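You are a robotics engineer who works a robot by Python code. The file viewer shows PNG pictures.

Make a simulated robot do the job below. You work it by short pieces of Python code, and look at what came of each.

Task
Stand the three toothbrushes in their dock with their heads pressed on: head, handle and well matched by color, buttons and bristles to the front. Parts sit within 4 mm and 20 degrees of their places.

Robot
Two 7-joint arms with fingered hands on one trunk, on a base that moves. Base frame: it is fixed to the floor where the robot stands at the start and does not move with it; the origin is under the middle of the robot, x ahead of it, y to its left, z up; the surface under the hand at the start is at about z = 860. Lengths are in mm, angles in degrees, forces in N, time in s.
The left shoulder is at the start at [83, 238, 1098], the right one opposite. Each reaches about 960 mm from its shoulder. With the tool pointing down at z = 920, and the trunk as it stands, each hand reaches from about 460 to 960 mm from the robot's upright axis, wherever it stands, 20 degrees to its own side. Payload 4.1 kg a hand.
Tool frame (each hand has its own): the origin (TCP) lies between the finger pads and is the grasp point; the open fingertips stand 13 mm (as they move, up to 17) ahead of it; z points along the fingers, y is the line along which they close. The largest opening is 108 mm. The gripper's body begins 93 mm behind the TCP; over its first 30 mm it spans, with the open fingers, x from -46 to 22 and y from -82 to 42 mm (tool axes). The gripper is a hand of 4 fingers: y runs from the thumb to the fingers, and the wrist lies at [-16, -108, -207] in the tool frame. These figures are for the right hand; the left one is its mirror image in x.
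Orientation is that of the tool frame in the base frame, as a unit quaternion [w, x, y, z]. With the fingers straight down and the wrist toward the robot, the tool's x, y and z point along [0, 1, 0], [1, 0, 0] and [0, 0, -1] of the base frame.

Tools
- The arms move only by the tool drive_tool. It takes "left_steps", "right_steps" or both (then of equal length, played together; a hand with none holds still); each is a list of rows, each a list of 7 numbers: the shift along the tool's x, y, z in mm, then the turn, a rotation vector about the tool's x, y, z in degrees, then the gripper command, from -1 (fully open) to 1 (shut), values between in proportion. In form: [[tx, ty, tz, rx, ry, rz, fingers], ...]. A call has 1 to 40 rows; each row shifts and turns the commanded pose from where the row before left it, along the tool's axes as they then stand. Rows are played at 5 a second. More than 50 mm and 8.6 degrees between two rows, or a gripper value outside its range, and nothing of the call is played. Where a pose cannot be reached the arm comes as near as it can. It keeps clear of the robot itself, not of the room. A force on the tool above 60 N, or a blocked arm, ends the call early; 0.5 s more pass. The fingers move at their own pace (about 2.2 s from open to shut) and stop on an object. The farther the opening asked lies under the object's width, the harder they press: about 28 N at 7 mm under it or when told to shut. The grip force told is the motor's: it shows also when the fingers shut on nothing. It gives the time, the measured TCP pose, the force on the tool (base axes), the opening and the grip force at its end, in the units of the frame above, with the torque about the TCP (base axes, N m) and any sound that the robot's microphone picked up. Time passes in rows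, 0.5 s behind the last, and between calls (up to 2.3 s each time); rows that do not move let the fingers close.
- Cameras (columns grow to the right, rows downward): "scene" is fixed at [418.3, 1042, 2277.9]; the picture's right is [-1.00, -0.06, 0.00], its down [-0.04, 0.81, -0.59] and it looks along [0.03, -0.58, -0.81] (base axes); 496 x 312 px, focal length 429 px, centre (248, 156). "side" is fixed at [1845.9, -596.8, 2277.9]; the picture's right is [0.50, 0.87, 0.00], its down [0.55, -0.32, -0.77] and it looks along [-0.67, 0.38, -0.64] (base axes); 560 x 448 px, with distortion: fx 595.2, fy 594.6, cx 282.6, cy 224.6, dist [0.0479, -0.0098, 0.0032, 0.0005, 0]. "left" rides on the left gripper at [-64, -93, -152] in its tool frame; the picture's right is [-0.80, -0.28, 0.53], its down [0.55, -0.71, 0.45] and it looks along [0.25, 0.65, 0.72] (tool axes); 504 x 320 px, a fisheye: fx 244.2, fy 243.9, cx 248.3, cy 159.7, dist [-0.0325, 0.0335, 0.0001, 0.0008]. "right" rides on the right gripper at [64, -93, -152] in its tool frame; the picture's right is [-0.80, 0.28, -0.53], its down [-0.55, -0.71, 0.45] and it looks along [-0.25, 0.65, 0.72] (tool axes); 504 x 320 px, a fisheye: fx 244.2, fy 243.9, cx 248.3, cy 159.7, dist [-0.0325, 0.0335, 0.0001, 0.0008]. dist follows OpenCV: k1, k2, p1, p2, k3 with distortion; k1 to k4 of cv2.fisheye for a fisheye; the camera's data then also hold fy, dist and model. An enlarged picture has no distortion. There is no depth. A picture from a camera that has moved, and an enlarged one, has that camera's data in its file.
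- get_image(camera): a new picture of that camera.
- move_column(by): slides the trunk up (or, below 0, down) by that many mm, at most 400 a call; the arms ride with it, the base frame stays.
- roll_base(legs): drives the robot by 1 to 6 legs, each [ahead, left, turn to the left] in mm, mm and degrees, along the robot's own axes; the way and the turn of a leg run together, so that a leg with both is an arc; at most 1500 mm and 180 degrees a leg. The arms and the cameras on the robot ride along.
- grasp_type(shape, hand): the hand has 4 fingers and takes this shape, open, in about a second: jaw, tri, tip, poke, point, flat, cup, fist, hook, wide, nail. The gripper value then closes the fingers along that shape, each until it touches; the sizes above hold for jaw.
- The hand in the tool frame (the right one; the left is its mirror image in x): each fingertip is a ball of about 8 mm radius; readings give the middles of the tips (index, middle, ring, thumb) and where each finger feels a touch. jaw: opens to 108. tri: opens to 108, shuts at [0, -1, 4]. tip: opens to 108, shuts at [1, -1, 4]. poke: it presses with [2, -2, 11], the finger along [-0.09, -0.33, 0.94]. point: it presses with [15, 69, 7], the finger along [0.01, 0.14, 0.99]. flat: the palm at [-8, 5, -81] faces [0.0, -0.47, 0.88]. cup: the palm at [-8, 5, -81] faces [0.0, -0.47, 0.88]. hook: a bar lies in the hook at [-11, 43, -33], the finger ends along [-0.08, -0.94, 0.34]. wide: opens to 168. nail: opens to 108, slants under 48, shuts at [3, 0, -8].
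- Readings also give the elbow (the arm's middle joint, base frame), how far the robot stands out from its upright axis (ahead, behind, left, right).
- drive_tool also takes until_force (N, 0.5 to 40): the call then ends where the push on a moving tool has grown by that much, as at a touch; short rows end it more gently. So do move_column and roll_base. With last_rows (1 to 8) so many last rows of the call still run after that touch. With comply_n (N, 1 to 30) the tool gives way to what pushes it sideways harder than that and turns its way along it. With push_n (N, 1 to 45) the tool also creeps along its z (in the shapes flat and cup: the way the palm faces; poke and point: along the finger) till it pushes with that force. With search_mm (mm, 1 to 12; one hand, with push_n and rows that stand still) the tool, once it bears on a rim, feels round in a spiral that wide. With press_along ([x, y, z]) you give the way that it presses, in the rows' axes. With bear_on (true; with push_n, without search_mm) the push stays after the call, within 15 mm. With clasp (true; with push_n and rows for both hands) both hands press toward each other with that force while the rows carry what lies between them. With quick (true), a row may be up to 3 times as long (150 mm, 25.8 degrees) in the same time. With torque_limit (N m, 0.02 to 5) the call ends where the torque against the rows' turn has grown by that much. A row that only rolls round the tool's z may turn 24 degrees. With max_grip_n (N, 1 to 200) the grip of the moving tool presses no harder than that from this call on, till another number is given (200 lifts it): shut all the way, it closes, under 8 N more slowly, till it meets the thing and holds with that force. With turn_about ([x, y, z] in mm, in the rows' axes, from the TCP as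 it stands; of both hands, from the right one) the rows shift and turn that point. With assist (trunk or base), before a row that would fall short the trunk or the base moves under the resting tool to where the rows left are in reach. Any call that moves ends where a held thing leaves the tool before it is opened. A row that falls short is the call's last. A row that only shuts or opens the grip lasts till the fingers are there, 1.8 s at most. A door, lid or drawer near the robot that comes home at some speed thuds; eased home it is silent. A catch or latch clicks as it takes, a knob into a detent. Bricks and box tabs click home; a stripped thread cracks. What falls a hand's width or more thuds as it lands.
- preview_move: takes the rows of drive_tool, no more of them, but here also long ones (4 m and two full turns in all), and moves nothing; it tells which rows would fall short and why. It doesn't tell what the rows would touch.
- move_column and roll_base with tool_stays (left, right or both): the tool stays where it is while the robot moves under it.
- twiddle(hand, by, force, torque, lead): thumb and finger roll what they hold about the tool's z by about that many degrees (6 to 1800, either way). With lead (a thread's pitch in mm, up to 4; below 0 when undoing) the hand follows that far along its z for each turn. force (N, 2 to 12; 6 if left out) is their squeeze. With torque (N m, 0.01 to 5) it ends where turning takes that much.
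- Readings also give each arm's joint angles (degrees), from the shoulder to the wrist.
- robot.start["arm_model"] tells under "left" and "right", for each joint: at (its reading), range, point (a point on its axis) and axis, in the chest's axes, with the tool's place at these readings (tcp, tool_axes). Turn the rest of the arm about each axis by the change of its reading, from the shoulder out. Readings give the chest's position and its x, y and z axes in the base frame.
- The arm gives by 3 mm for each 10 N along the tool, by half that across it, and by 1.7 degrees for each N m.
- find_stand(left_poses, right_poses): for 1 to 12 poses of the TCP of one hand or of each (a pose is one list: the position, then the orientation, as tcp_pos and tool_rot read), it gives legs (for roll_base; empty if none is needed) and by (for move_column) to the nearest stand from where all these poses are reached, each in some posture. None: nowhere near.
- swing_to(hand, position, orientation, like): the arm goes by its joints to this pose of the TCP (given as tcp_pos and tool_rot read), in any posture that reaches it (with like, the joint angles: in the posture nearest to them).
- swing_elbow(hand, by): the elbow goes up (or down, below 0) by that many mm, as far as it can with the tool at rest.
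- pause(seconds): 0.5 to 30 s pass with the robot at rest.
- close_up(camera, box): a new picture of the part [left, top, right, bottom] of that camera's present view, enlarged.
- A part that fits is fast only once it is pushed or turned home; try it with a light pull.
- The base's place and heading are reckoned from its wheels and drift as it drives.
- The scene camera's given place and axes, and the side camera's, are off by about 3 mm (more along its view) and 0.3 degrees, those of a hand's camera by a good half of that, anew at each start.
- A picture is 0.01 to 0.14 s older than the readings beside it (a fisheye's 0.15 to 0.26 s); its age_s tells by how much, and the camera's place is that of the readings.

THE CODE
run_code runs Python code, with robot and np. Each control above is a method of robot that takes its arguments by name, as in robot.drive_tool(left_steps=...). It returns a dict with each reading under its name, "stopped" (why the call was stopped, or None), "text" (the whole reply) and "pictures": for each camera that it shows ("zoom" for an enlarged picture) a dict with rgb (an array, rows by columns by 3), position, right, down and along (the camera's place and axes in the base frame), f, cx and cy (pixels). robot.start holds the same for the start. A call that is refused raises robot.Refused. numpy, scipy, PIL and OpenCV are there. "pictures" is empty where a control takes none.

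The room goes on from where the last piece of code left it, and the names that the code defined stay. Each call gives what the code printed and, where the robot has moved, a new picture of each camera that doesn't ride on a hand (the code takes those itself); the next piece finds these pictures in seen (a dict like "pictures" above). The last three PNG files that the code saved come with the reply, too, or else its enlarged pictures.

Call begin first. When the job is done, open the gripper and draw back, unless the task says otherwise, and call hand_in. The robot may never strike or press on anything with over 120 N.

Request:
begin()

```text
The code runs in /workdir/runs/start0.
time: 0.0
left_tcp_pos: [500.1, 453.8, 1169.1]
left_tool_rot: [0.0, 0.707, 0.707, -0.001]
left_contact_force: [-0.1, -0.5, -0.3]
left_torque: [-0.01, -0.05, -0.01]
left_gripper_width: 107.5
left_finger_force: 0.0
left_shape: jaw
left_fingertips: [[-8.7, 60.8, 4.0], [10.0, 61.1, 3.6], [28.0, 61.9, -0.1], [7.4, -60.8, 2.1]]
left_joint angles: [36.7, 96.7, 6.2, 120.1, 95.1, -92.4, 40.6]
left_elbow: [148.6, 607.6, 1177.0]
right_tcp_pos: [653.3, -68.4, 1142.2]
right_tool_rot: [0.001, 0.708, 0.707, -0.001]
right_contact_force: [-0.2, 0.0, -0.1]
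right_torque: [-0.01, 0.02, -0.01]
right_gripper_width: 107.5
right_finger_force: 0.0
right_shape: jaw
right_fingertips: [[9.3, 61.7, 4.5], [-10.1, 61.5, 3.9], [-27.9, 61.9, 0.2], [-6.9, -61.3, 2.0]]
right_joint angles: [101.6, 49.3, -59.5, 85.2, -104.6, 92.7, -123.8]
right_elbow: [419.8, -380.0, 1252.6]
trunk travel left (down, up): [-600.0, 340.0]
robot x, y, heading: [2.6, 0.9, 0.0]
stands out: [734.0, 289.0, 683.0, 455.0]
chest position: [4.2, 2.6, 1093.2]
chest axes: [[1.0, 0.0, -0.0037], [0.0, 1.0, -0.0014], [0.0037, 0.0014, 1.0]]
at 0 s; pictures: scene, side
```

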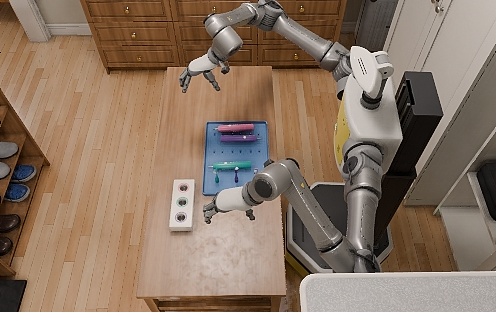

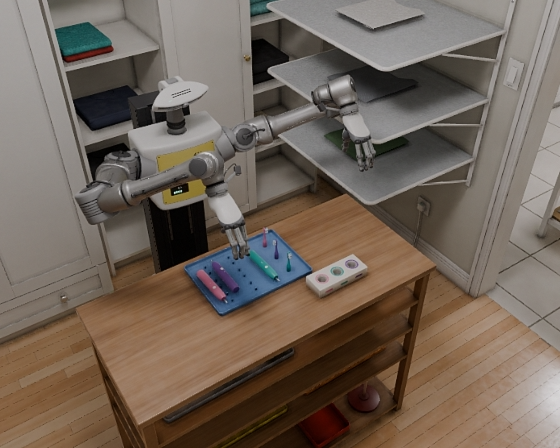

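```python
import numpy as np, cv2
from PIL import Image
print(robot.start.keys())
print(robot.start['arm_model'])
def save(p,name,scale=1):
    im=Image.fromarray(p['rgb'])
    if scale!=1: im=im.resize((int(im.width*scale),int(im.height*scale)),Image.LANCZOS)
    im.save(name)
r=robot.close_up(camera='side',box=[175,215,315,320]); z1=r['pictures']['zoom']; save(z1,'a.png'); print(r['text'])
r=robot.close_up(camera='side',box=[295,240,380,305]); z2=r['pictures']['zoom']; save(z2,'b.png')
r=robot.close_up(camera='scene',box=[155,110,285,240]); z3=r['pictures']['zoom']; save(z3,'c.png')
print({k:v for k,v in z3.items() if k!='rgb'}, z3['rgb'].shape)
```

```text
dict_keys(['stopped', 'text', 'time', 'left_tcp_pos', 'left_tool_rot', 'left_contact_force', 'left_torque', 'left_gripper_width', 'left_finger_force', 'left_shape', 'left_fingertips', 'left_joint angles', 'left_elbow', 'right_tcp_pos', 'right_tool_rot', 'right_contact_force', 'right_torque', 'right_gripper_width', 'right_finger_force', 'right_shape', 'right_fingertips', 'right_joint angles', 'right_elbow', 'trunk travel left (down, up)', 'robot x, y, heading', 'stands out', 'chest position', 'chest axes', 'pictures', 'arm_model'])
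{'left': {'at': [36.69, 96.69, 6.25, 120.08, 95.06, -92.41, 40.56], 'range': [[-66.0, 170.0], [-23.0, 147.0], [-147.0, 147.0], [2.0, 144.0], [-164.0, 164.0], [-115.0, 115.0], [-172.0, 172.0]], 'point': [[66.0, 164.1, 0.8], [79.0, 236.4, 5.0], [91.4, 349.3, 22.6], [143.5, 606.8, 84.3], [219.0, 562.0, 150.9], [382.5, 465.4, 287.2], [415.9, 465.4, 243.4]], 'axis': [[0.0011, -0.9549, -0.2968], [0.7997, -0.1774, 0.5736], [-0.1083, -0.9823, -0.1528], [0.674, 0.0404, -0.7376], [-0.578, 0.6506, -0.4925], [-0.5177, -0.7589, -0.395], [-0.6059, -0.0007, 0.7955]], 'slides': [False, False, False, False, False, False, False], 'tcp': [491.8, 449.4, 80.8], 'tool_axes': [[0.0005, 1.0, 0.0013], [1.0, -0.0005, 0.0052], [0.0052, 0.0012, -1.0]]}, 'right': {'at': [101.58, 49.31, -59.48, 85.16, -104.56, 92.65, -123.85], 'range': [[-66.0, 170.0], [-23.0, 147.0], [-147.0, 147.0], [2.0, 144.0], [-164.0, 164.0], [-115.0, 115.0], [-172.0, 172.0]], 'point': [[66.0, -167.2, 0.3], [87.2, -233.1, 25.2], [182.4, -285.7, 62.2], [415.3, -381.1, 159.5], [484.2, -310.2, 208.4], [534.1, -87.8, 260.0], [567.5, -87.7, 216.3]], 'axis': [[-0.0011, -0.9558, 0.2942], [0.2041, -0.2882, -0.9356], [0.8285, -0.4582, 0.3219], [-0.4407, -0.1788, 0.8797], [0.4141, 0.829, 0.3759], [-0.6601, 0.5579, -0.5031], [0.6069, 0.0014, -0.7948]], 'slides': [False, False, False, False, False, False, False], 'tcp': [643.7, -71.2, 53.8], 'tool_axes': [[0.0, 1.0, 0.0018], [1.0, 0.0, 0.0064], [0.0064, 0.0018, -1.0]]}}
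4.00 times; it has an f, cx and cy of its own
{'position': array([ 418.3, 1042. , 2277.9]), 'right': array([-0.9985, -0.0551,  0.    ]), 'down': array([-0.0447,  0.8097, -0.5851]), 'along': array([ 0.0322, -0.5842, -0.811 ]), 'f': 1028.7, 'cx': 315.2, 'cy': 110.4, 'age_s': 0.081} (312, 496, 3)
at 0 s; pictures: a.png, b.png, c.png
```

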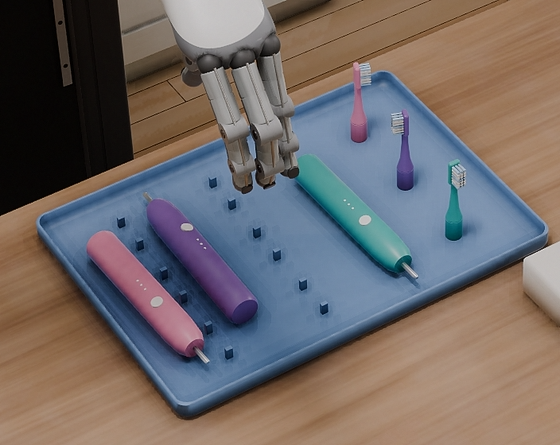

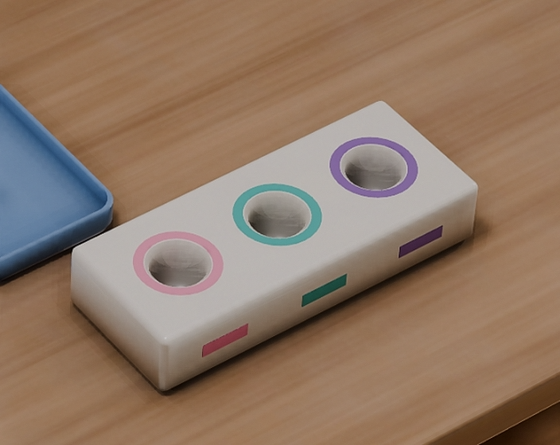

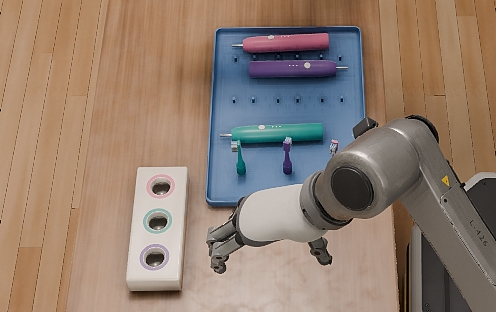

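```python
r=robot.get_image(camera='left'); pl=r['pictures']['left']; save(pl,'a.png',2)
r=robot.get_image(camera='right'); pr=r['pictures']['right']; save(pr,'b.png',2)
print({k:v for k,v in pl.items() if k!='rgb'})
print({k:v for k,v in robot.start['pictures']['side'].items() if k!='rgb'})
r=robot.close_up(camera='scene',box=[160,172,210,238]); z3=r['pictures']['zoom']; save(z3,'c.png',2)
```

```text
{'position': array([ 407.9,  389.5, 1321.4]), 'right': array([-0.2834, -0.7991, -0.5302]), 'down': array([-0.7071,  0.5476, -0.4473]), 'along': array([ 0.6478,  0.2481, -0.7203]), 'f': 244.2, 'cx': 248.3, 'cy': 159.7, 'fy': 243.9, 'dist': array([-0.0325,  0.0335,  0.0001,  0.0008]), 'model': 'fisheye', 'age_s': 0.214}
{'position': array([1845.9, -596.8, 2277.9]), 'right': array([0.4972, 0.8676, 0.    ]), 'down': array([ 0.5536, -0.3172, -0.77  ]), 'along': array([-0.6681,  0.3828, -0.6381]), 'f': 595.2, 'cx': 282.6, 'cy': 224.6, 'fy': 594.6, 'dist': array([ 0.0479, -0.0098,  0.0032,  0.0005,  0.    ]), 'model': 'radial', 'age_s': 0.08}
at 0 s; pictures: a.png, b.png, c.png
```

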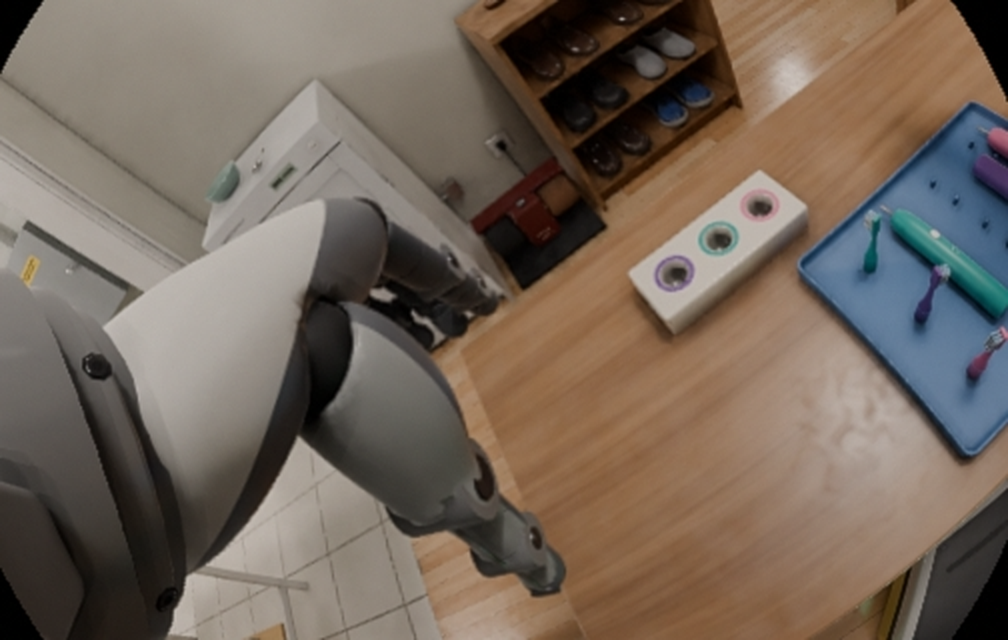

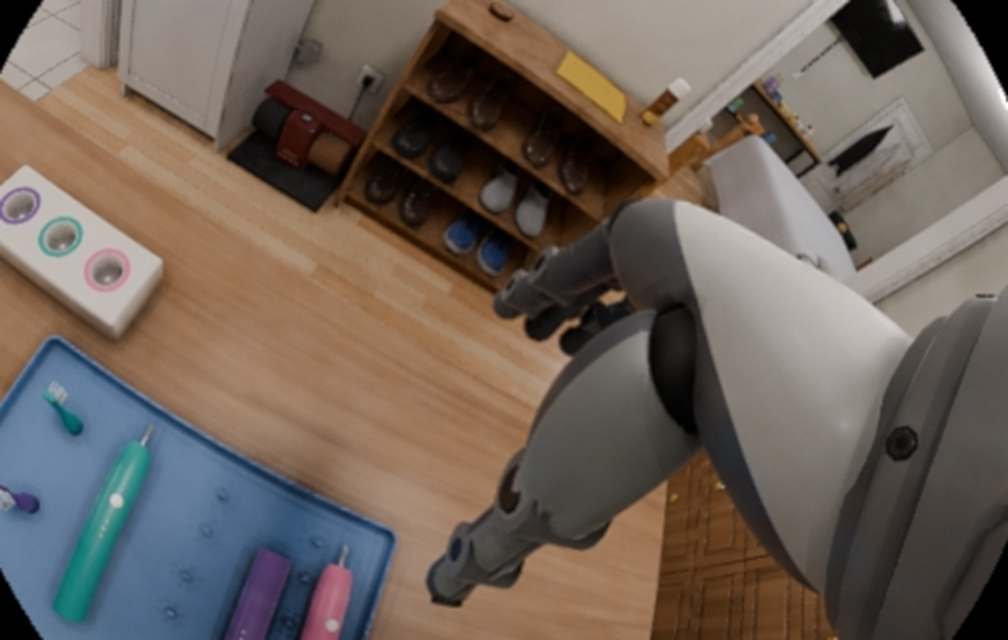

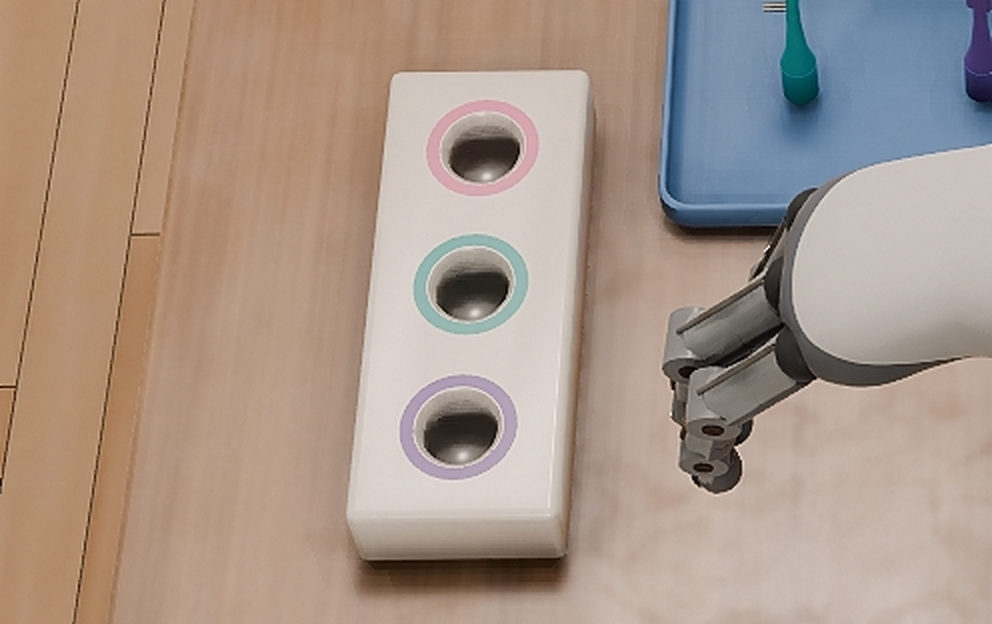

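```python
from scipy.spatial.transform import Rotation as Rot
def ray(p,u,v):
    fx=p['f']; fy=p.get('fy',fx)
    m=p.get('model',None)
    K=np.array([[fx,0,p['cx']],[0,fy,p['cy']],[0,0,1.]])
    pt=np.array([[[u,v]]],float)
    if m=='fisheye':
        x,y=cv2.fisheye.undistortPoints(pt,K,np.array(p['dist'],float))[0,0]
    elif m=='radial':
        x,y=cv2.undistortPoints(pt,K,np.array(p['dist'],float))[0,0]
    else:
        x=(u-p['cx'])/fx; y=(v-p['cy'])/fy
    d=np.array(p['along'])+x*np.array(p['right'])+y*np.array(p['down'])
    return np.array(p['position'],float), d/np.linalg.norm(d)
def proj(p,X):
    X=np.atleast_2d(np.array(X,float))-p['position']
    c=np.stack([X@p['right'],X@p['down'],X@p['along']],1)
    fx=p['f']; fy=p.get('fy',fx); m=p.get('model',None)
    K=np.array([[fx,0,p['cx']],[0,fy,p['cy']],[0,0,1.]])
    if m=='fisheye':
        o=cv2.fisheye.projectPoints(c[None],np.zeros(3),np.zeros(3),K,np.array(p['dist'],float))[0].reshape(-1,2)
    elif m=='radial':
        o=cv2.projectPoints(c,np.zeros(3),np.zeros(3),K,np.array(p['dist'],float))[0].reshape(-1,2)
    else:
        o=np.stack([fx*c[:,0]/c[:,2]+p['cx'],fy*c[:,1]/c[:,2]+p['cy']],1)
    return o
def onz(p,u,v,z):
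    o,d=ray(p,u,v); return o+d*(z-o[2])/d[2]
def tri(obs):
    A=np.zeros((3,3));b=np.zeros(3); rs=[]
    for p,u,v in obs:
        o,d=ray(p,u,v); M=np.eye(3)-np.outer(d,d); A+=M; b+=M@o; rs.append((o,M))
    X=np.linalg.solve(A,b)
    return X,[round(float(np.linalg.norm(M@(X-o))),1) for o,M in rs]
def zoom(cam,box): return robot.close_up(camera=cam,box=[float(b) for b in box])['pictures']['zoom']
def zoomat(cam,X,half,p=None):
    if p is None: p=robot.get_image(camera=cam)['pictures'][cam]
    u,v=proj(p,X)[0]; H,W=p['rgb'].shape[:2]
    hw=half; hh=half*H/W
    u=min(max(u,hw),W-hw); v=min(max(v,hh),H-hh)
    return zoom(cam,[u-hw,v-hh,u+hw,v+hh])
np.set_printoptions(precision=1,suppress=True)
print('dock wells')
for n,(a,b) in dict(pink=((177.5,263),(482/2,147/2)),teal=((277,214),(470/2,284/2)),purple=((373.5,167),(458/2,427/2))).items():
    print(n,tri([(z2,*a),(z3,*b)]))
s1=zoom('side',[190,250,260,306]); save(s1,'a.png',2)
s2=zoom('side',[240,222,315,282]); save(s2,'b.png',2)
s3=zoom('scene',[198,115,278,195]); save(s3,'c.png',2)
```

```text
dock wells
pink (array([706.6, 206.2, 897.6]), [1.7, 1.7])
teal (array([702.2, 268.5, 897.6]), [1.9, 1.9])
purple (array([697.8, 330.5, 897.3]), [1.8, 1.8])
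at 0 s; pictures: a.png, b.png, c.png
```

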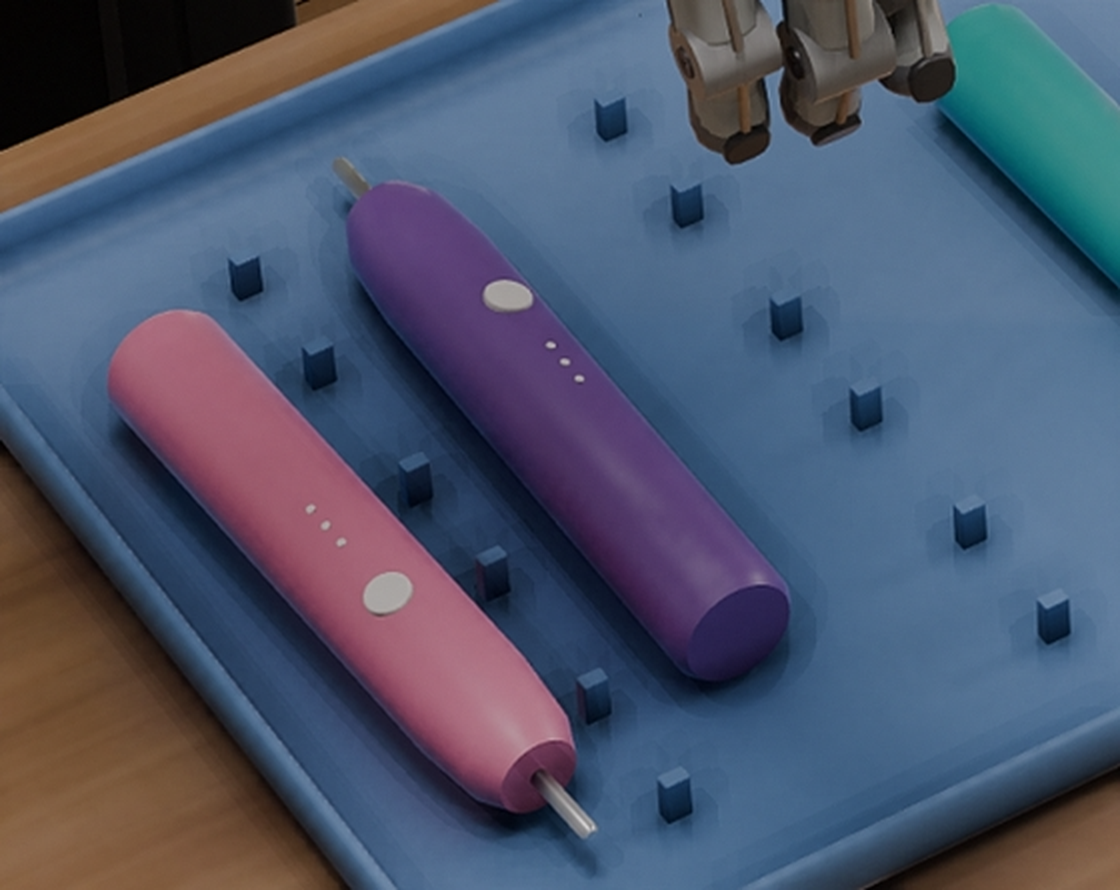

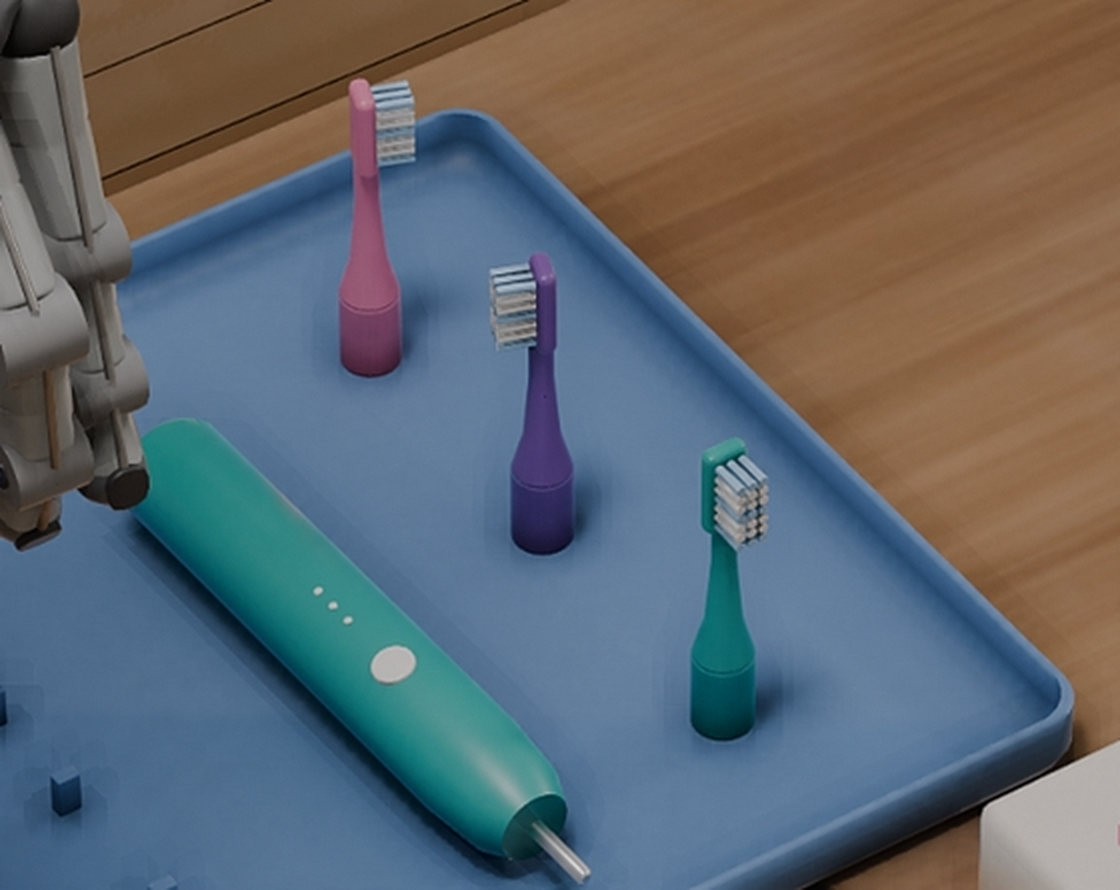

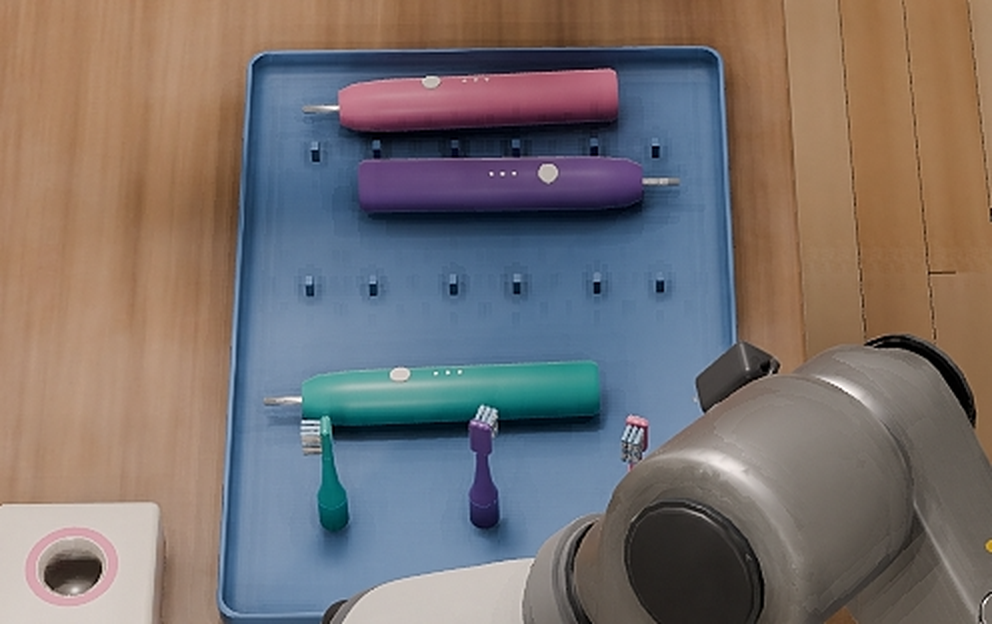

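```python
def T2(*obs): return tri([(p,u/2,v/2) for p,u,v in obs])
F={}
F['pink_btn']=T2((s1,387,593),(s3,431,81))
F['pink_tip']=T2((s1,590,831),(s3,304,110))
F['pink_sh']=T2((s1,538,777),(s3,340,108))
F['pink_dot3']=T2((s1,310,509),(s3,487,78))
F['pur_btn']=T2((s1,507,296),(s3,548,173))
F['pur_tip']=T2((s1,339,162),(s3,679,181))
F['pur_base']=T2((s1,740,633),(s3,361,187))
F['pur_dot3']=T2((s1,579,378),(s3,491,174))
F['teal_btn']=T2((s2,393,664),(s3,399,374))
F['teal_tip']=T2((s2,585,876),(s3,264,402))
F['teal_sh']=T2((s2,534,826),(s3,302,401))
F['teal_dot3']=T2((s2,318,591),(s3,460,372))
F['tealhead_top']=T2((s2,724,447),(s3,326,420))
F['purhead_top']=T2((s2,542,260),(s3,480,423))
F['pinkhead_top']=T2((s2,360,86),(s3,637,419))
F['tealhead_base']=T2((s2,722,718),(s3,334,517))
F['purhead_base']=T2((s2,542,533),(s3,485,516))
F['stud1']=T2((s1,674,774),(s3,315,146))
F['stud6']=T2((s1,244,259),(s3,655,143))
F['stud7']=T2((s1,1053,597),(s3,309,281))
F['stud12']=T2((s1,610,101),(s3,660,278))
for k,v in F.items(): print(k,v)
print(onz(s3,618/2,95/2,877), onz(s3,599/2,388/2,877))
print(onz(s2,370/2,356/2,863))
```

```text
pink_btn (array([ 558.7, -113.8,  889.1]), [0.9, 0.9])
pink_tip (array([ 626.9, -101.4,  875.3]), [1.3, 1.3])
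pink_sh (array([ 607.8, -104.1,  874.9]), [1.1, 1.1])
pink_dot3 (array([ 528.8, -117.5,  889. ]), [0.8, 0.8])
pur_btn (array([491.7, -54.9, 888.5]), [1.2, 1.2])
pur_tip (array([422.5, -63.5, 875.2]), [0.9, 0.9])
pur_base (array([591.5, -50.7, 874.5]), [1.0, 1.0])
pur_dot3 (array([521.7, -52.5, 888.6]), [1.3, 1.3])
teal_btn (array([559. ,  78.9, 889.1]), [1.6, 1.6])
teal_tip (array([627.4,  90.2, 875.1]), [1.7, 1.7])
teal_sh (array([608. ,  88.3, 875. ]), [1.9, 1.9])
teal_dot3 (array([528.5,  75.7, 888.5]), [1.3, 1.3])
tealhead_top (array([586.5, 148.3, 946.4]), [0.6, 0.6])
purhead_top (array([511.8, 144.7, 946.1]), [1.7, 1.7])
pinkhead_top (array([436.5, 138.2, 946. ]), [1.7, 1.7])
tealhead_base (array([586.9, 149. , 861.9]), [1.4, 1.4])
purhead_base (array([511.5, 144. , 861.3]), [1.4, 1.4])
stud1 (array([618.9, -79. , 872.6]), [1.3, 1.3])
stud6 (array([436.3, -92.3, 871.1]), [1.1, 1.1])
stud7 (array([612.9,  10.9, 872.3]), [1.5, 1.5])
stud12 (array([429.9,  -2.2, 870.7]), [1.2, 1.2])
[ 458.4 -118.7  877. ] [458.9  74.9 877. ]
[436.6 137.2 863. ]
at 0 s; pictures: none, as the robot has not moved
```

```python
S=dict(robot.start)
G={'left':-1.0,'right':-1.0}
def upd(r):
    for k,v in r.items():
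        if k not in('pictures',): S[k]=v
    return r
def q2R(q): return Rot.from_quat([q[1],q[2],q[3],q[0]]).as_matrix()
def R2q(R):
    x,y,z,w=Rot.from_matrix(R).as_quat(); return [float(w),float(x),float(y),float(z)]
def pose(h): return np.array(S[h+'_tcp_pos'],float), q2R(S[h+'_tool_rot'])
def mkR(z=None,y=None,x=None):
    z=np.array(z,float); z/=np.linalg.norm(z)
    if y is not None:
        y=np.array(y,float); y-=z*(y@z); y/=np.linalg.norm(y); x=np.cross(y,z)
    else:
        x=np.array(x,float); x-=z*(x@z); x/=np.linalg.norm(x); y=np.cross(z,x)
    return np.stack([x,y,z],1)
def Rz(a): return Rot.from_euler('z',a,degrees=True).as_matrix()
def Rax(ax,a): ax=np.array(ax,float); return Rot.from_rotvec(ax/np.linalg.norm(ax)*np.radians(a)).as_matrix()
def mkrows(p0,R0,wps,g,step=40,ang=7.5):
    rows=[]
    for p1,R1 in wps:
        p1=np.array(p1,float)
        if R1 is None: R1=R0
        rv=Rot.from_matrix(R0.T@R1).as_rotvec()
        n=max(1,int(np.ceil(np.linalg.norm(p1-p0)/step)),int(np.ceil(np.degrees(np.linalg.norm(rv))/ang)))
        Rc=R0.copy(); dR=Rot.from_rotvec(rv/n).as_matrix()
        for i in range(n):
            t=Rc.T@((p1-p0)/n)
            rows.append([float(v) for v in (*t,*np.degrees(rv/n),g)]); Rc=Rc@dR
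        p0,R0=p1,R1
    return rows
def brief(h,r=None):
    p,R=pose(h)
    print(h,'t',S['time'],'p',p,'z',np.round(R[:,2],3).tolist(),'y',np.round(R[:,1],3).tolist(),'F',S[h+'_contact_force'],'T',S[h+'_torque'],'w',S[h+'_gripper_width'],'gf',S[h+'_finger_force'],'stop',S.get('stopped'))
def go(h,wps,g=None,step=40,ang=7.5,hold=0,quiet=False,**kw):
    if g is not None: G[h]=g
    p0,R0=pose(h)
    rows=mkrows(p0,R0,wps,G[h],step,ang)+[[0,0,0,0,0,0,G[h]]]*hold
    while rows:
        r=upd(robot.drive_tool(**{h+'_steps':rows[:40]},**kw)); rows=rows[40:]
        if r['stopped']: break
    if not quiet: brief(h)
    extra=[l for l in r['text'].split('\n') if ('sound' in l.lower() or 'short' in l.lower() or 'touch' in l.lower())]
    if extra and not quiet: print('  ',extra)
    return r
def grip(h,g,n=1,**kw):
    G[h]=g; r=upd(robot.drive_tool(**{h+'_steps':[[0,0,0,0,0,0,g]]*n},**kw)); brief(h); return r
def prev(h,wps):
    p0,R0=pose(h); rows=mkrows(p0,R0,wps,G[h],1000,60)
    return robot.preview_move(**{h+'_steps':rows})
def img(c): return robot.get_image(camera=c)['pictures'][c]
for n,pt in dict(rimA=(265,52),rimB=(710,47),rimC=(235,615)).items(): print(n,onz(s3,pt[0]/2,pt[1]/2,872))
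for u,v in [(315,146),(376,144),(455,143),(516,143),(594,142),(655,143)]: print(onz(s3,u/2,v/2,871.5))
for u,v in [(244,259),(318,345),(414,461),(492,553),(593,675),(674,774)]: print('side',onz(s1,u/2,v/2,871.5))
a=zoomat('right',[704,237,890],42); save(a,'a.png',2)
b=zoomat('right',[615,88,875],42); save(b,'b.png',2)
c=zoomat('left',[700,300,890],42); save(c,'c.png',2)
```

```text
rimA [ 653.9 -142.8  872. ]
rimB [ 409.5 -159.9  872. ]
rimC [629.4 215.5 872. ]
[619.9 -78.7 871.5]
[587.2 -81.9 871.5]
[544.7 -84.9 871.5]
[511.8 -86.8 871.5]
[469.9 -89.8 871.5]
[437.  -90.9 871.5]
side [435.4 -92.9 871.5]
side [467.4 -90.1 871.5]
side [509.1 -87.1 871.5]
side [541.7 -84.4 871.5]
side [583.6 -81.4 871.5]
side [616.6 -79.2 871.5]
at 0 s; pictures: a.png, b.png, c.png
```

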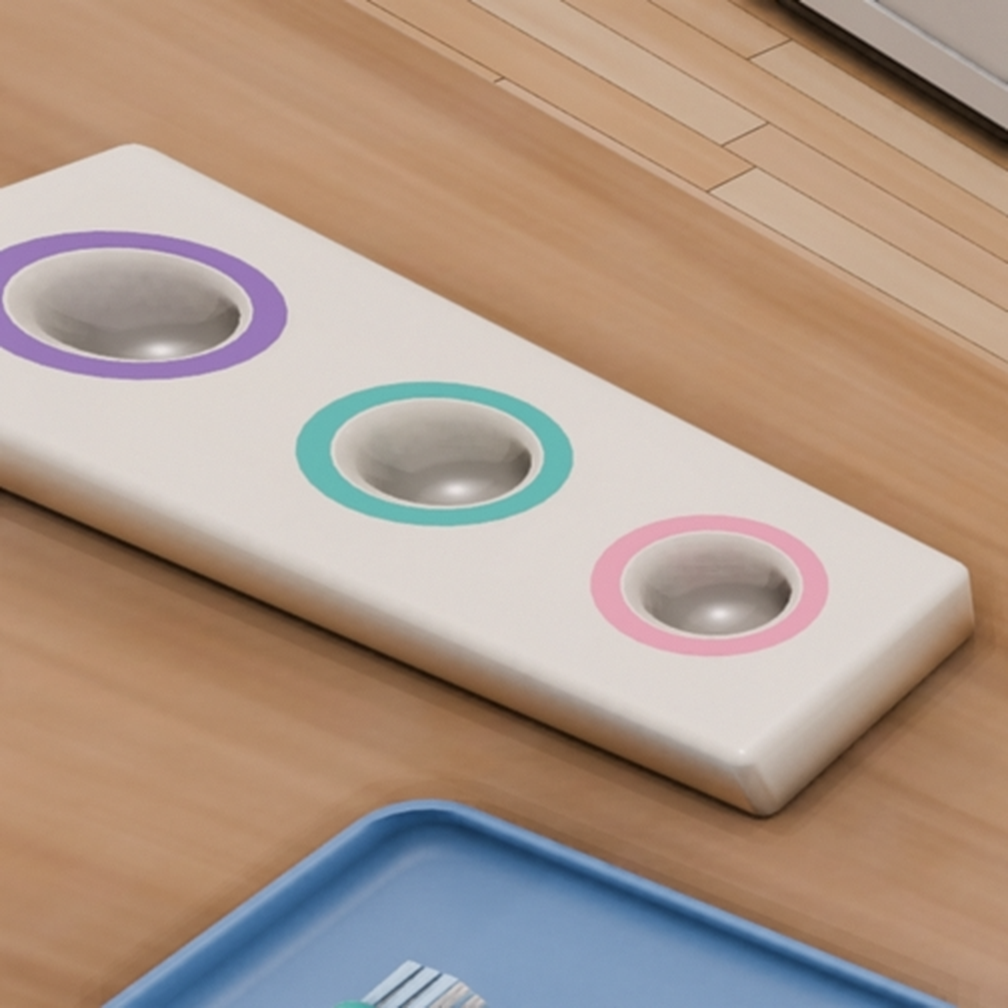

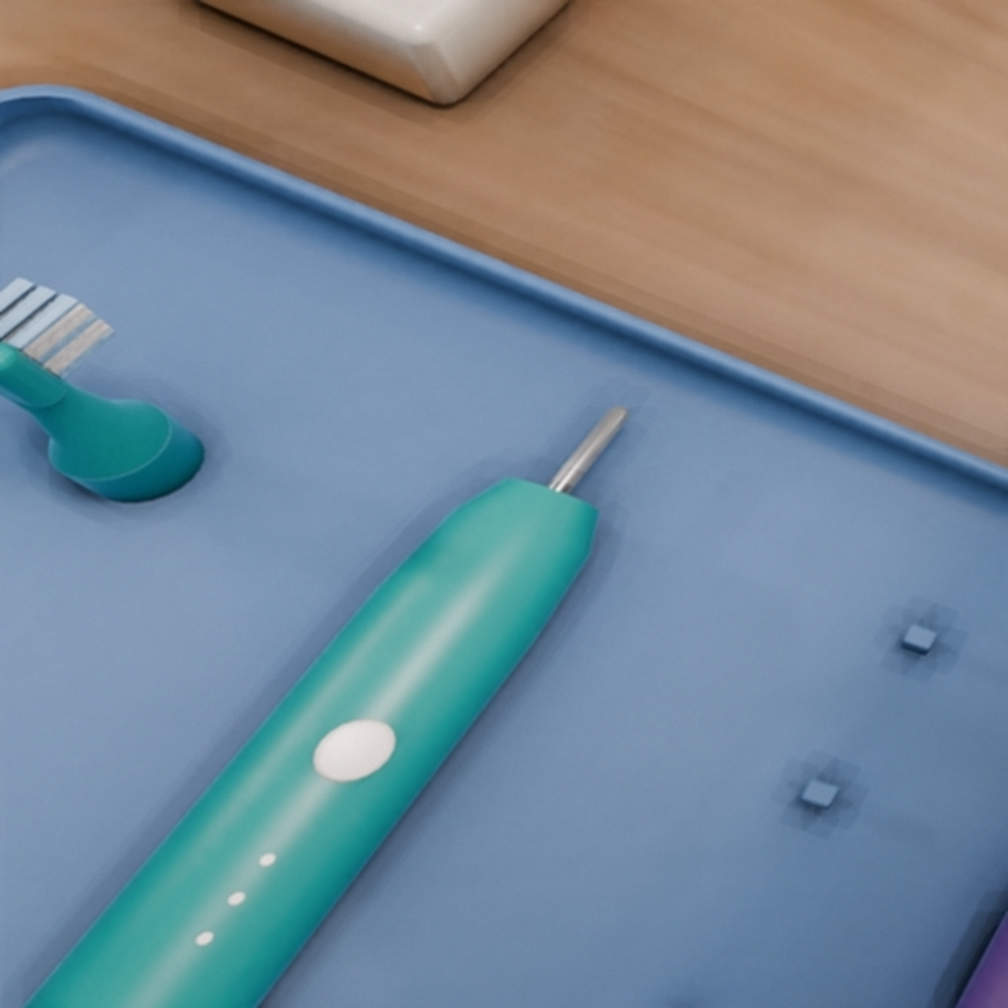

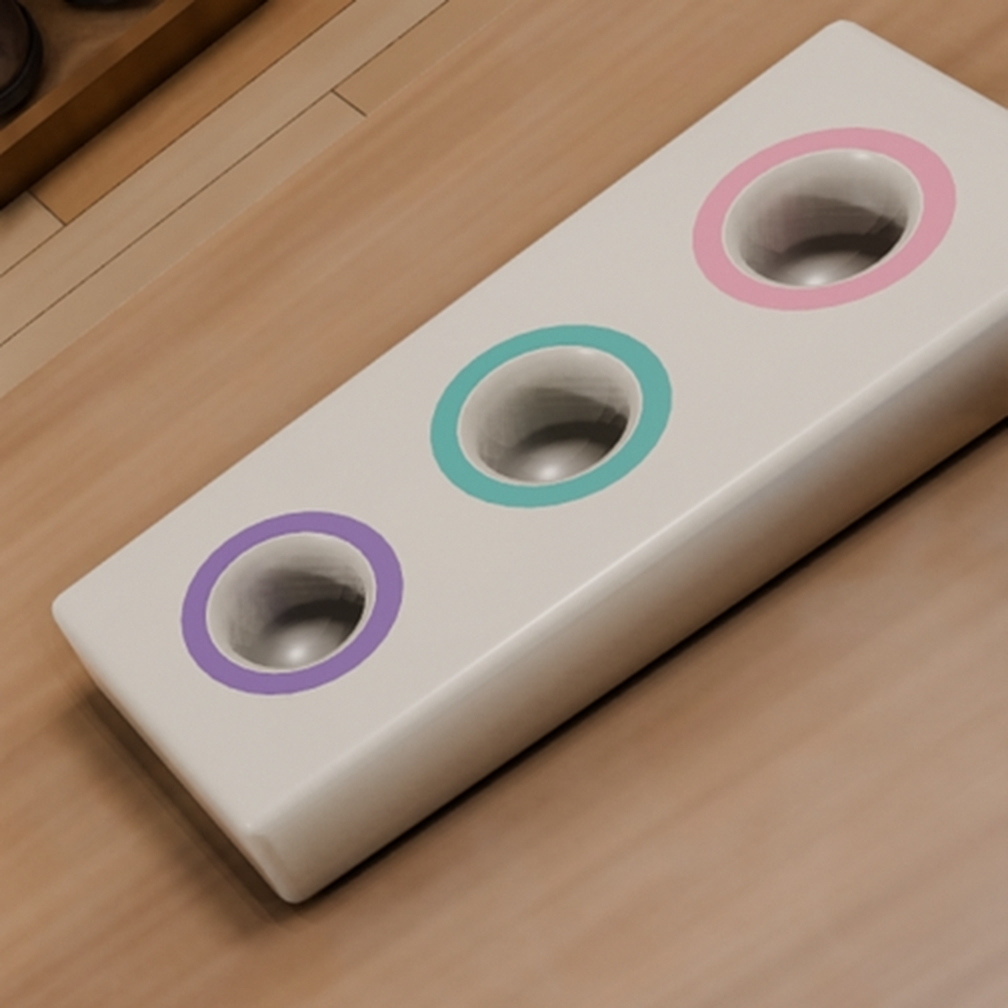

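```python
from scipy.optimize import least_squares
def rays(p,uv):
    uv=np.array(uv,float); x=(uv[:,0]-p['cx'])/p['f']; y=(uv[:,1]-p['cy'])/p.get('fy',p['f'])
    d=np.array(p['along'])[None]+x[:,None]*np.array(p['right'])[None]+y[:,None]*np.array(p['down'])[None]
    return d
def planepts(p,uv,z):
    d=rays(p,uv); o=np.array(p['position']); return o+d*((z-o[2])/d[:,2])[:,None]
HUE={'pink':(160,180),'teal':(75,100),'purple':(120,150)}
def mask(p,n,smin=40):
    h=cv2.cvtColor(np.ascontiguousarray(p['rgb']),cv2.COLOR_RGB2HSV); lo,hi=HUE[n]
    return ((h[...,0]>=lo)&(h[...,0]<=hi)&(h[...,1]>smin)).astype(np.uint8)
def fitc(P):
    A=np.c_[2*P[:,:2],np.ones(len(P))]; s=np.linalg.lstsq(A,(P[:,:2]**2).sum(1),rcond=None)[0]
    r=np.sqrt(s[2]+s[0]**2+s[1]**2); return s[:2],r,np.std(np.linalg.norm(P[:,:2]-s[:2],axis=1))
def ring(p,n,z=897.5):
    m=mask(p,n,35); cs,hi=cv2.findContours(m,cv2.RETR_CCOMP,cv2.CHAIN_APPROX_NONE)
    cs=sorted(cs,key=cv2.contourArea)[::-1][:2]
    return [fitc(planepts(p,c[:,0,:],z)) for c in cs]
for nm,p in dict(right=a,left=c,side=z2,scene=z3).items():
    print(nm,p['position'],p['f'],p['cx'],p['cy'],p['rgb'].shape)
    for n in HUE:
        try: print('  ',n,[(x[0],round(x[1],1),round(x[2],2)) for x in ring(p,n)])
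        except Exception as e: print(e)
print(onz(b,355/2,750/2,889),onz(b,621/2,410/2,875),onz(b,560/2,490/2,875))
```

```text
right [ 559.    -5.3 1294.2] 600.2 983.0 371.8 (504, 504, 3)
   pink [(array([705.4, 208.4]), np.float64(22.4), np.float64(0.16)), (array([705.4, 208.4]), np.float64(17.5), np.float64(0.16))]
   teal [(array([701.1, 270.8]), np.float64(22.4), np.float64(0.15)), (array([701.2, 270.8]), np.float64(17.6), np.float64(0.15))]
   purple [(array([697.5, 332.6]), np.float64(21.9), np.float64(1.0)), (array([696.8, 333.3]), np.float64(17.6), np.float64(0.15))]
left [ 407.9  389.5 1321.4] 1141.2 -293.4 414.2 (504, 504, 3)
   pink [(array([710.8, 210.7]), np.float64(22.3), np.float64(0.13)), (array([710.8, 210.7]), np.float64(17.4), np.float64(0.13))]
   teal [(array([706.3, 272.9]), np.float64(22.3), np.float64(0.14)), (array([706.3, 272.9]), np.float64(17.5), np.float64(0.12))]
   purple [(array([701.9, 335.1]), np.float64(22.2), np.float64(0.13)), (array([701.9, 335. ]), np.float64(17.6), np.float64(0.13))]
side [1845.9 -596.8 2277.9] 3930.1 -82.0 -93.2 (445, 560, 3)
   pink [(array([704.7, 205.5]), np.float64(22.1), np.float64(0.19)), (array([704.7, 205.6]), np.float64(17.5), np.float64(0.18))]
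   teal [(array([700.4, 267.5]), np.float64(22.2), np.float64(0.18)), (array([700.4, 267.4]), np.float64(17.4), np.float64(0.17))]
   purple [(array([696.1, 329.5]), np.float64(22.1), np.float64(0.19)), (array([696.1, 329.4]), np.float64(17.5), np.float64(0.19))]
scene [ 418.3 1042.  2277.9] 2026.1 545.8 -75.6 (312, 496, 3)
   pink [(array([708. , 207.4]), np.float64(21.9), np.float64(0.23)), (array([707.9, 207.5]), np.float64(17.7), np.float64(0.24))]
   teal [(array([703.8, 269.3]), np.float64(21.2), np.float64(0.24)), (array([703.5, 269.6]), np.float64(18.4), np.float64(0.27))]
   purple [(array([511.9, 149.3]), np.float64(16.1), np.float64(6.93)), (array([712.3, 318.2]), np.float64(2.6), np.float64(0.93))]
[556.1  79.9 889. ] [625.6  91.  875. ] [607.5  88.7 875. ]
at 0 s; pictures: none, as the robot has not moved
```

```python
for g in (0.0,0.2,0.45):
    r=grip('left',g); print(S['left_fingertips'])
print(r['text'])
L1=zoomat('side',[500,430,1200],47); save(L1,'a.png',1.5)
r=upd(robot.grasp_type(shape='tri',hand='left')); print(S['left_fingertips'])
for g in (0.2,0.45):
    r=grip('left',g); print(S['left_fingertips'])
L2=zoomat('side',[500,430,1200],47); save(L2,'b.png',1.5)
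save(img('left'),'c.png',2)
```

```text
left t 2.6 p [ 499.6  451.9 1170. ] z [-0.001, -0.001, -1.0] y [1.0, -0.0, -0.001] F [0.2, 0.3, 0.5] T [0.02, -0.02, -0.01] w 53.1 gf 0.0 stop None
[[-7.7, 34.5, 5.3], [10.0, 34.5, 3.9], [27.5, 34.3, 0.1], [2.9, -35.1, 2.5]]
left t 3.4 p [ 499.4  451.6 1169.9] z [-0.001, -0.001, -1.0] y [1.0, -0.0, -0.001] F [-0.9, 0.1, 0.3] T [0.01, -0.02, -0.02] w 41.7 gf 0.0 stop None
[[-8.7, 29.0, 4.0], [10.3, 29.6, 4.0], [27.2, 30.1, 0.0], [2.0, -28.3, 2.9]]
left t 4.7 p [ 499.4  451.6 1169.9] z [-0.001, -0.001, -1.0] y [1.0, -0.0, -0.001] F [0.5, 0.3, 0.4] T [0.01, -0.01, -0.02] w 28.0 gf 0.0 stop None
[[-7.9, 22.4, 4.1], [9.7, 21.7, 6.0], [26.7, 22.3, 0.1], [0.9, -22.7, 3.3]]
time: 4.7
left_tcp_pos: [499.4, 451.6, 1169.9]
left_tool_rot: [0.0, 0.707, 0.707, -0.001]
left_contact_force: [0.5, 0.3, 0.4]
left_mean force: [-0.01, 0.11, 0.06]
left_torque: [0.01, -0.01, -0.02]
left_gripper_width: 28.0
left_finger_force: 0.0
left_shape: jaw
left_fingertips: [[-7.9, 22.4, 4.1], [9.7, 21.7, 6.0], [26.7, 22.3, 0.1], [0.9, -22.7, 3.3]]
left_joint angles: [36.5, 96.9, 6.7, 120.2, 95.4, -92.5, 40.7]
left_elbow: [144.5, 605.5, 1175.8]
right_tcp_pos: [653.6, -68.3, 1142.4]
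right_tool_rot: [0.001, 0.708, 0.707, -0.001]
right_contact_force: [0.0, -0.2, 0.2]
right_mean force: [-0.28, 0.02, 0.11]
right_torque: [0.0, 0.0, 0.0]
right_gripper_width: 107.5
right_finger_force: 0.0
right_shape: jaw
right_fingertips: [[9.3, 61.7, 4.5], [-10.1, 61.5, 3.9], [-27.9, 61.9, 0.2], [-6.9, -61.3, 2.0]]
right_joint angles: [101.6, 49.2, -59.5, 85.0, -104.5, 92.7, -124.0]
right_elbow: [419.8, -380.0, 1252.6]
left joints allow a turn about the tool's z of: [100.0, -50.0]
trunk travel left (down, up): [-600.0, 340.0]
robot x, y, heading: [2.6, 0.9, 0.0]
stands out: [734.0, 289.0, 683.0, 454.0]
chest position: [4.2, 2.6, 1093.2]
chest axes: [[1.0, 0.0, -0.0037], [0.0, 1.0, -0.0014], [0.0037, 0.0014, 1.0]]
[[-8.5, 57.6, 5.2], [9.8, 60.7, 3.6], [26.9, -9.3, -54.5], [7.1, -59.3, 2.2]]
left t 7.5 p [ 499.4  451.6 1169.9] z [-0.001, -0.001, -1.0] y [1.0, -0.0, -0.001] F [0.0, 0.0, -0.1] T [0.0, -0.01, 0.01] w 43.0 gf 0.0 stop None
[[-9.1, 28.7, 4.9], [10.1, 28.9, 4.5], [27.1, -8.9, -59.2], [1.5, -29.2, 3.8]]
left t 8.8 p [ 499.4  451.6 1169.9] z [-0.001, -0.001, -1.0] y [1.0, -0.0, -0.001] F [0.5, 0.0, 0.9] T [-0.01, 0.01, 0.03] w 27.6 gf 0.1 stop None
[[-8.0, 21.7, 4.9], [9.9, 21.9, 4.2], [26.9, -8.4, -59.8], [1.0, -22.2, 3.2]]
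at 9 s; pictures: scene, side, a.png, b.png, c.png
```

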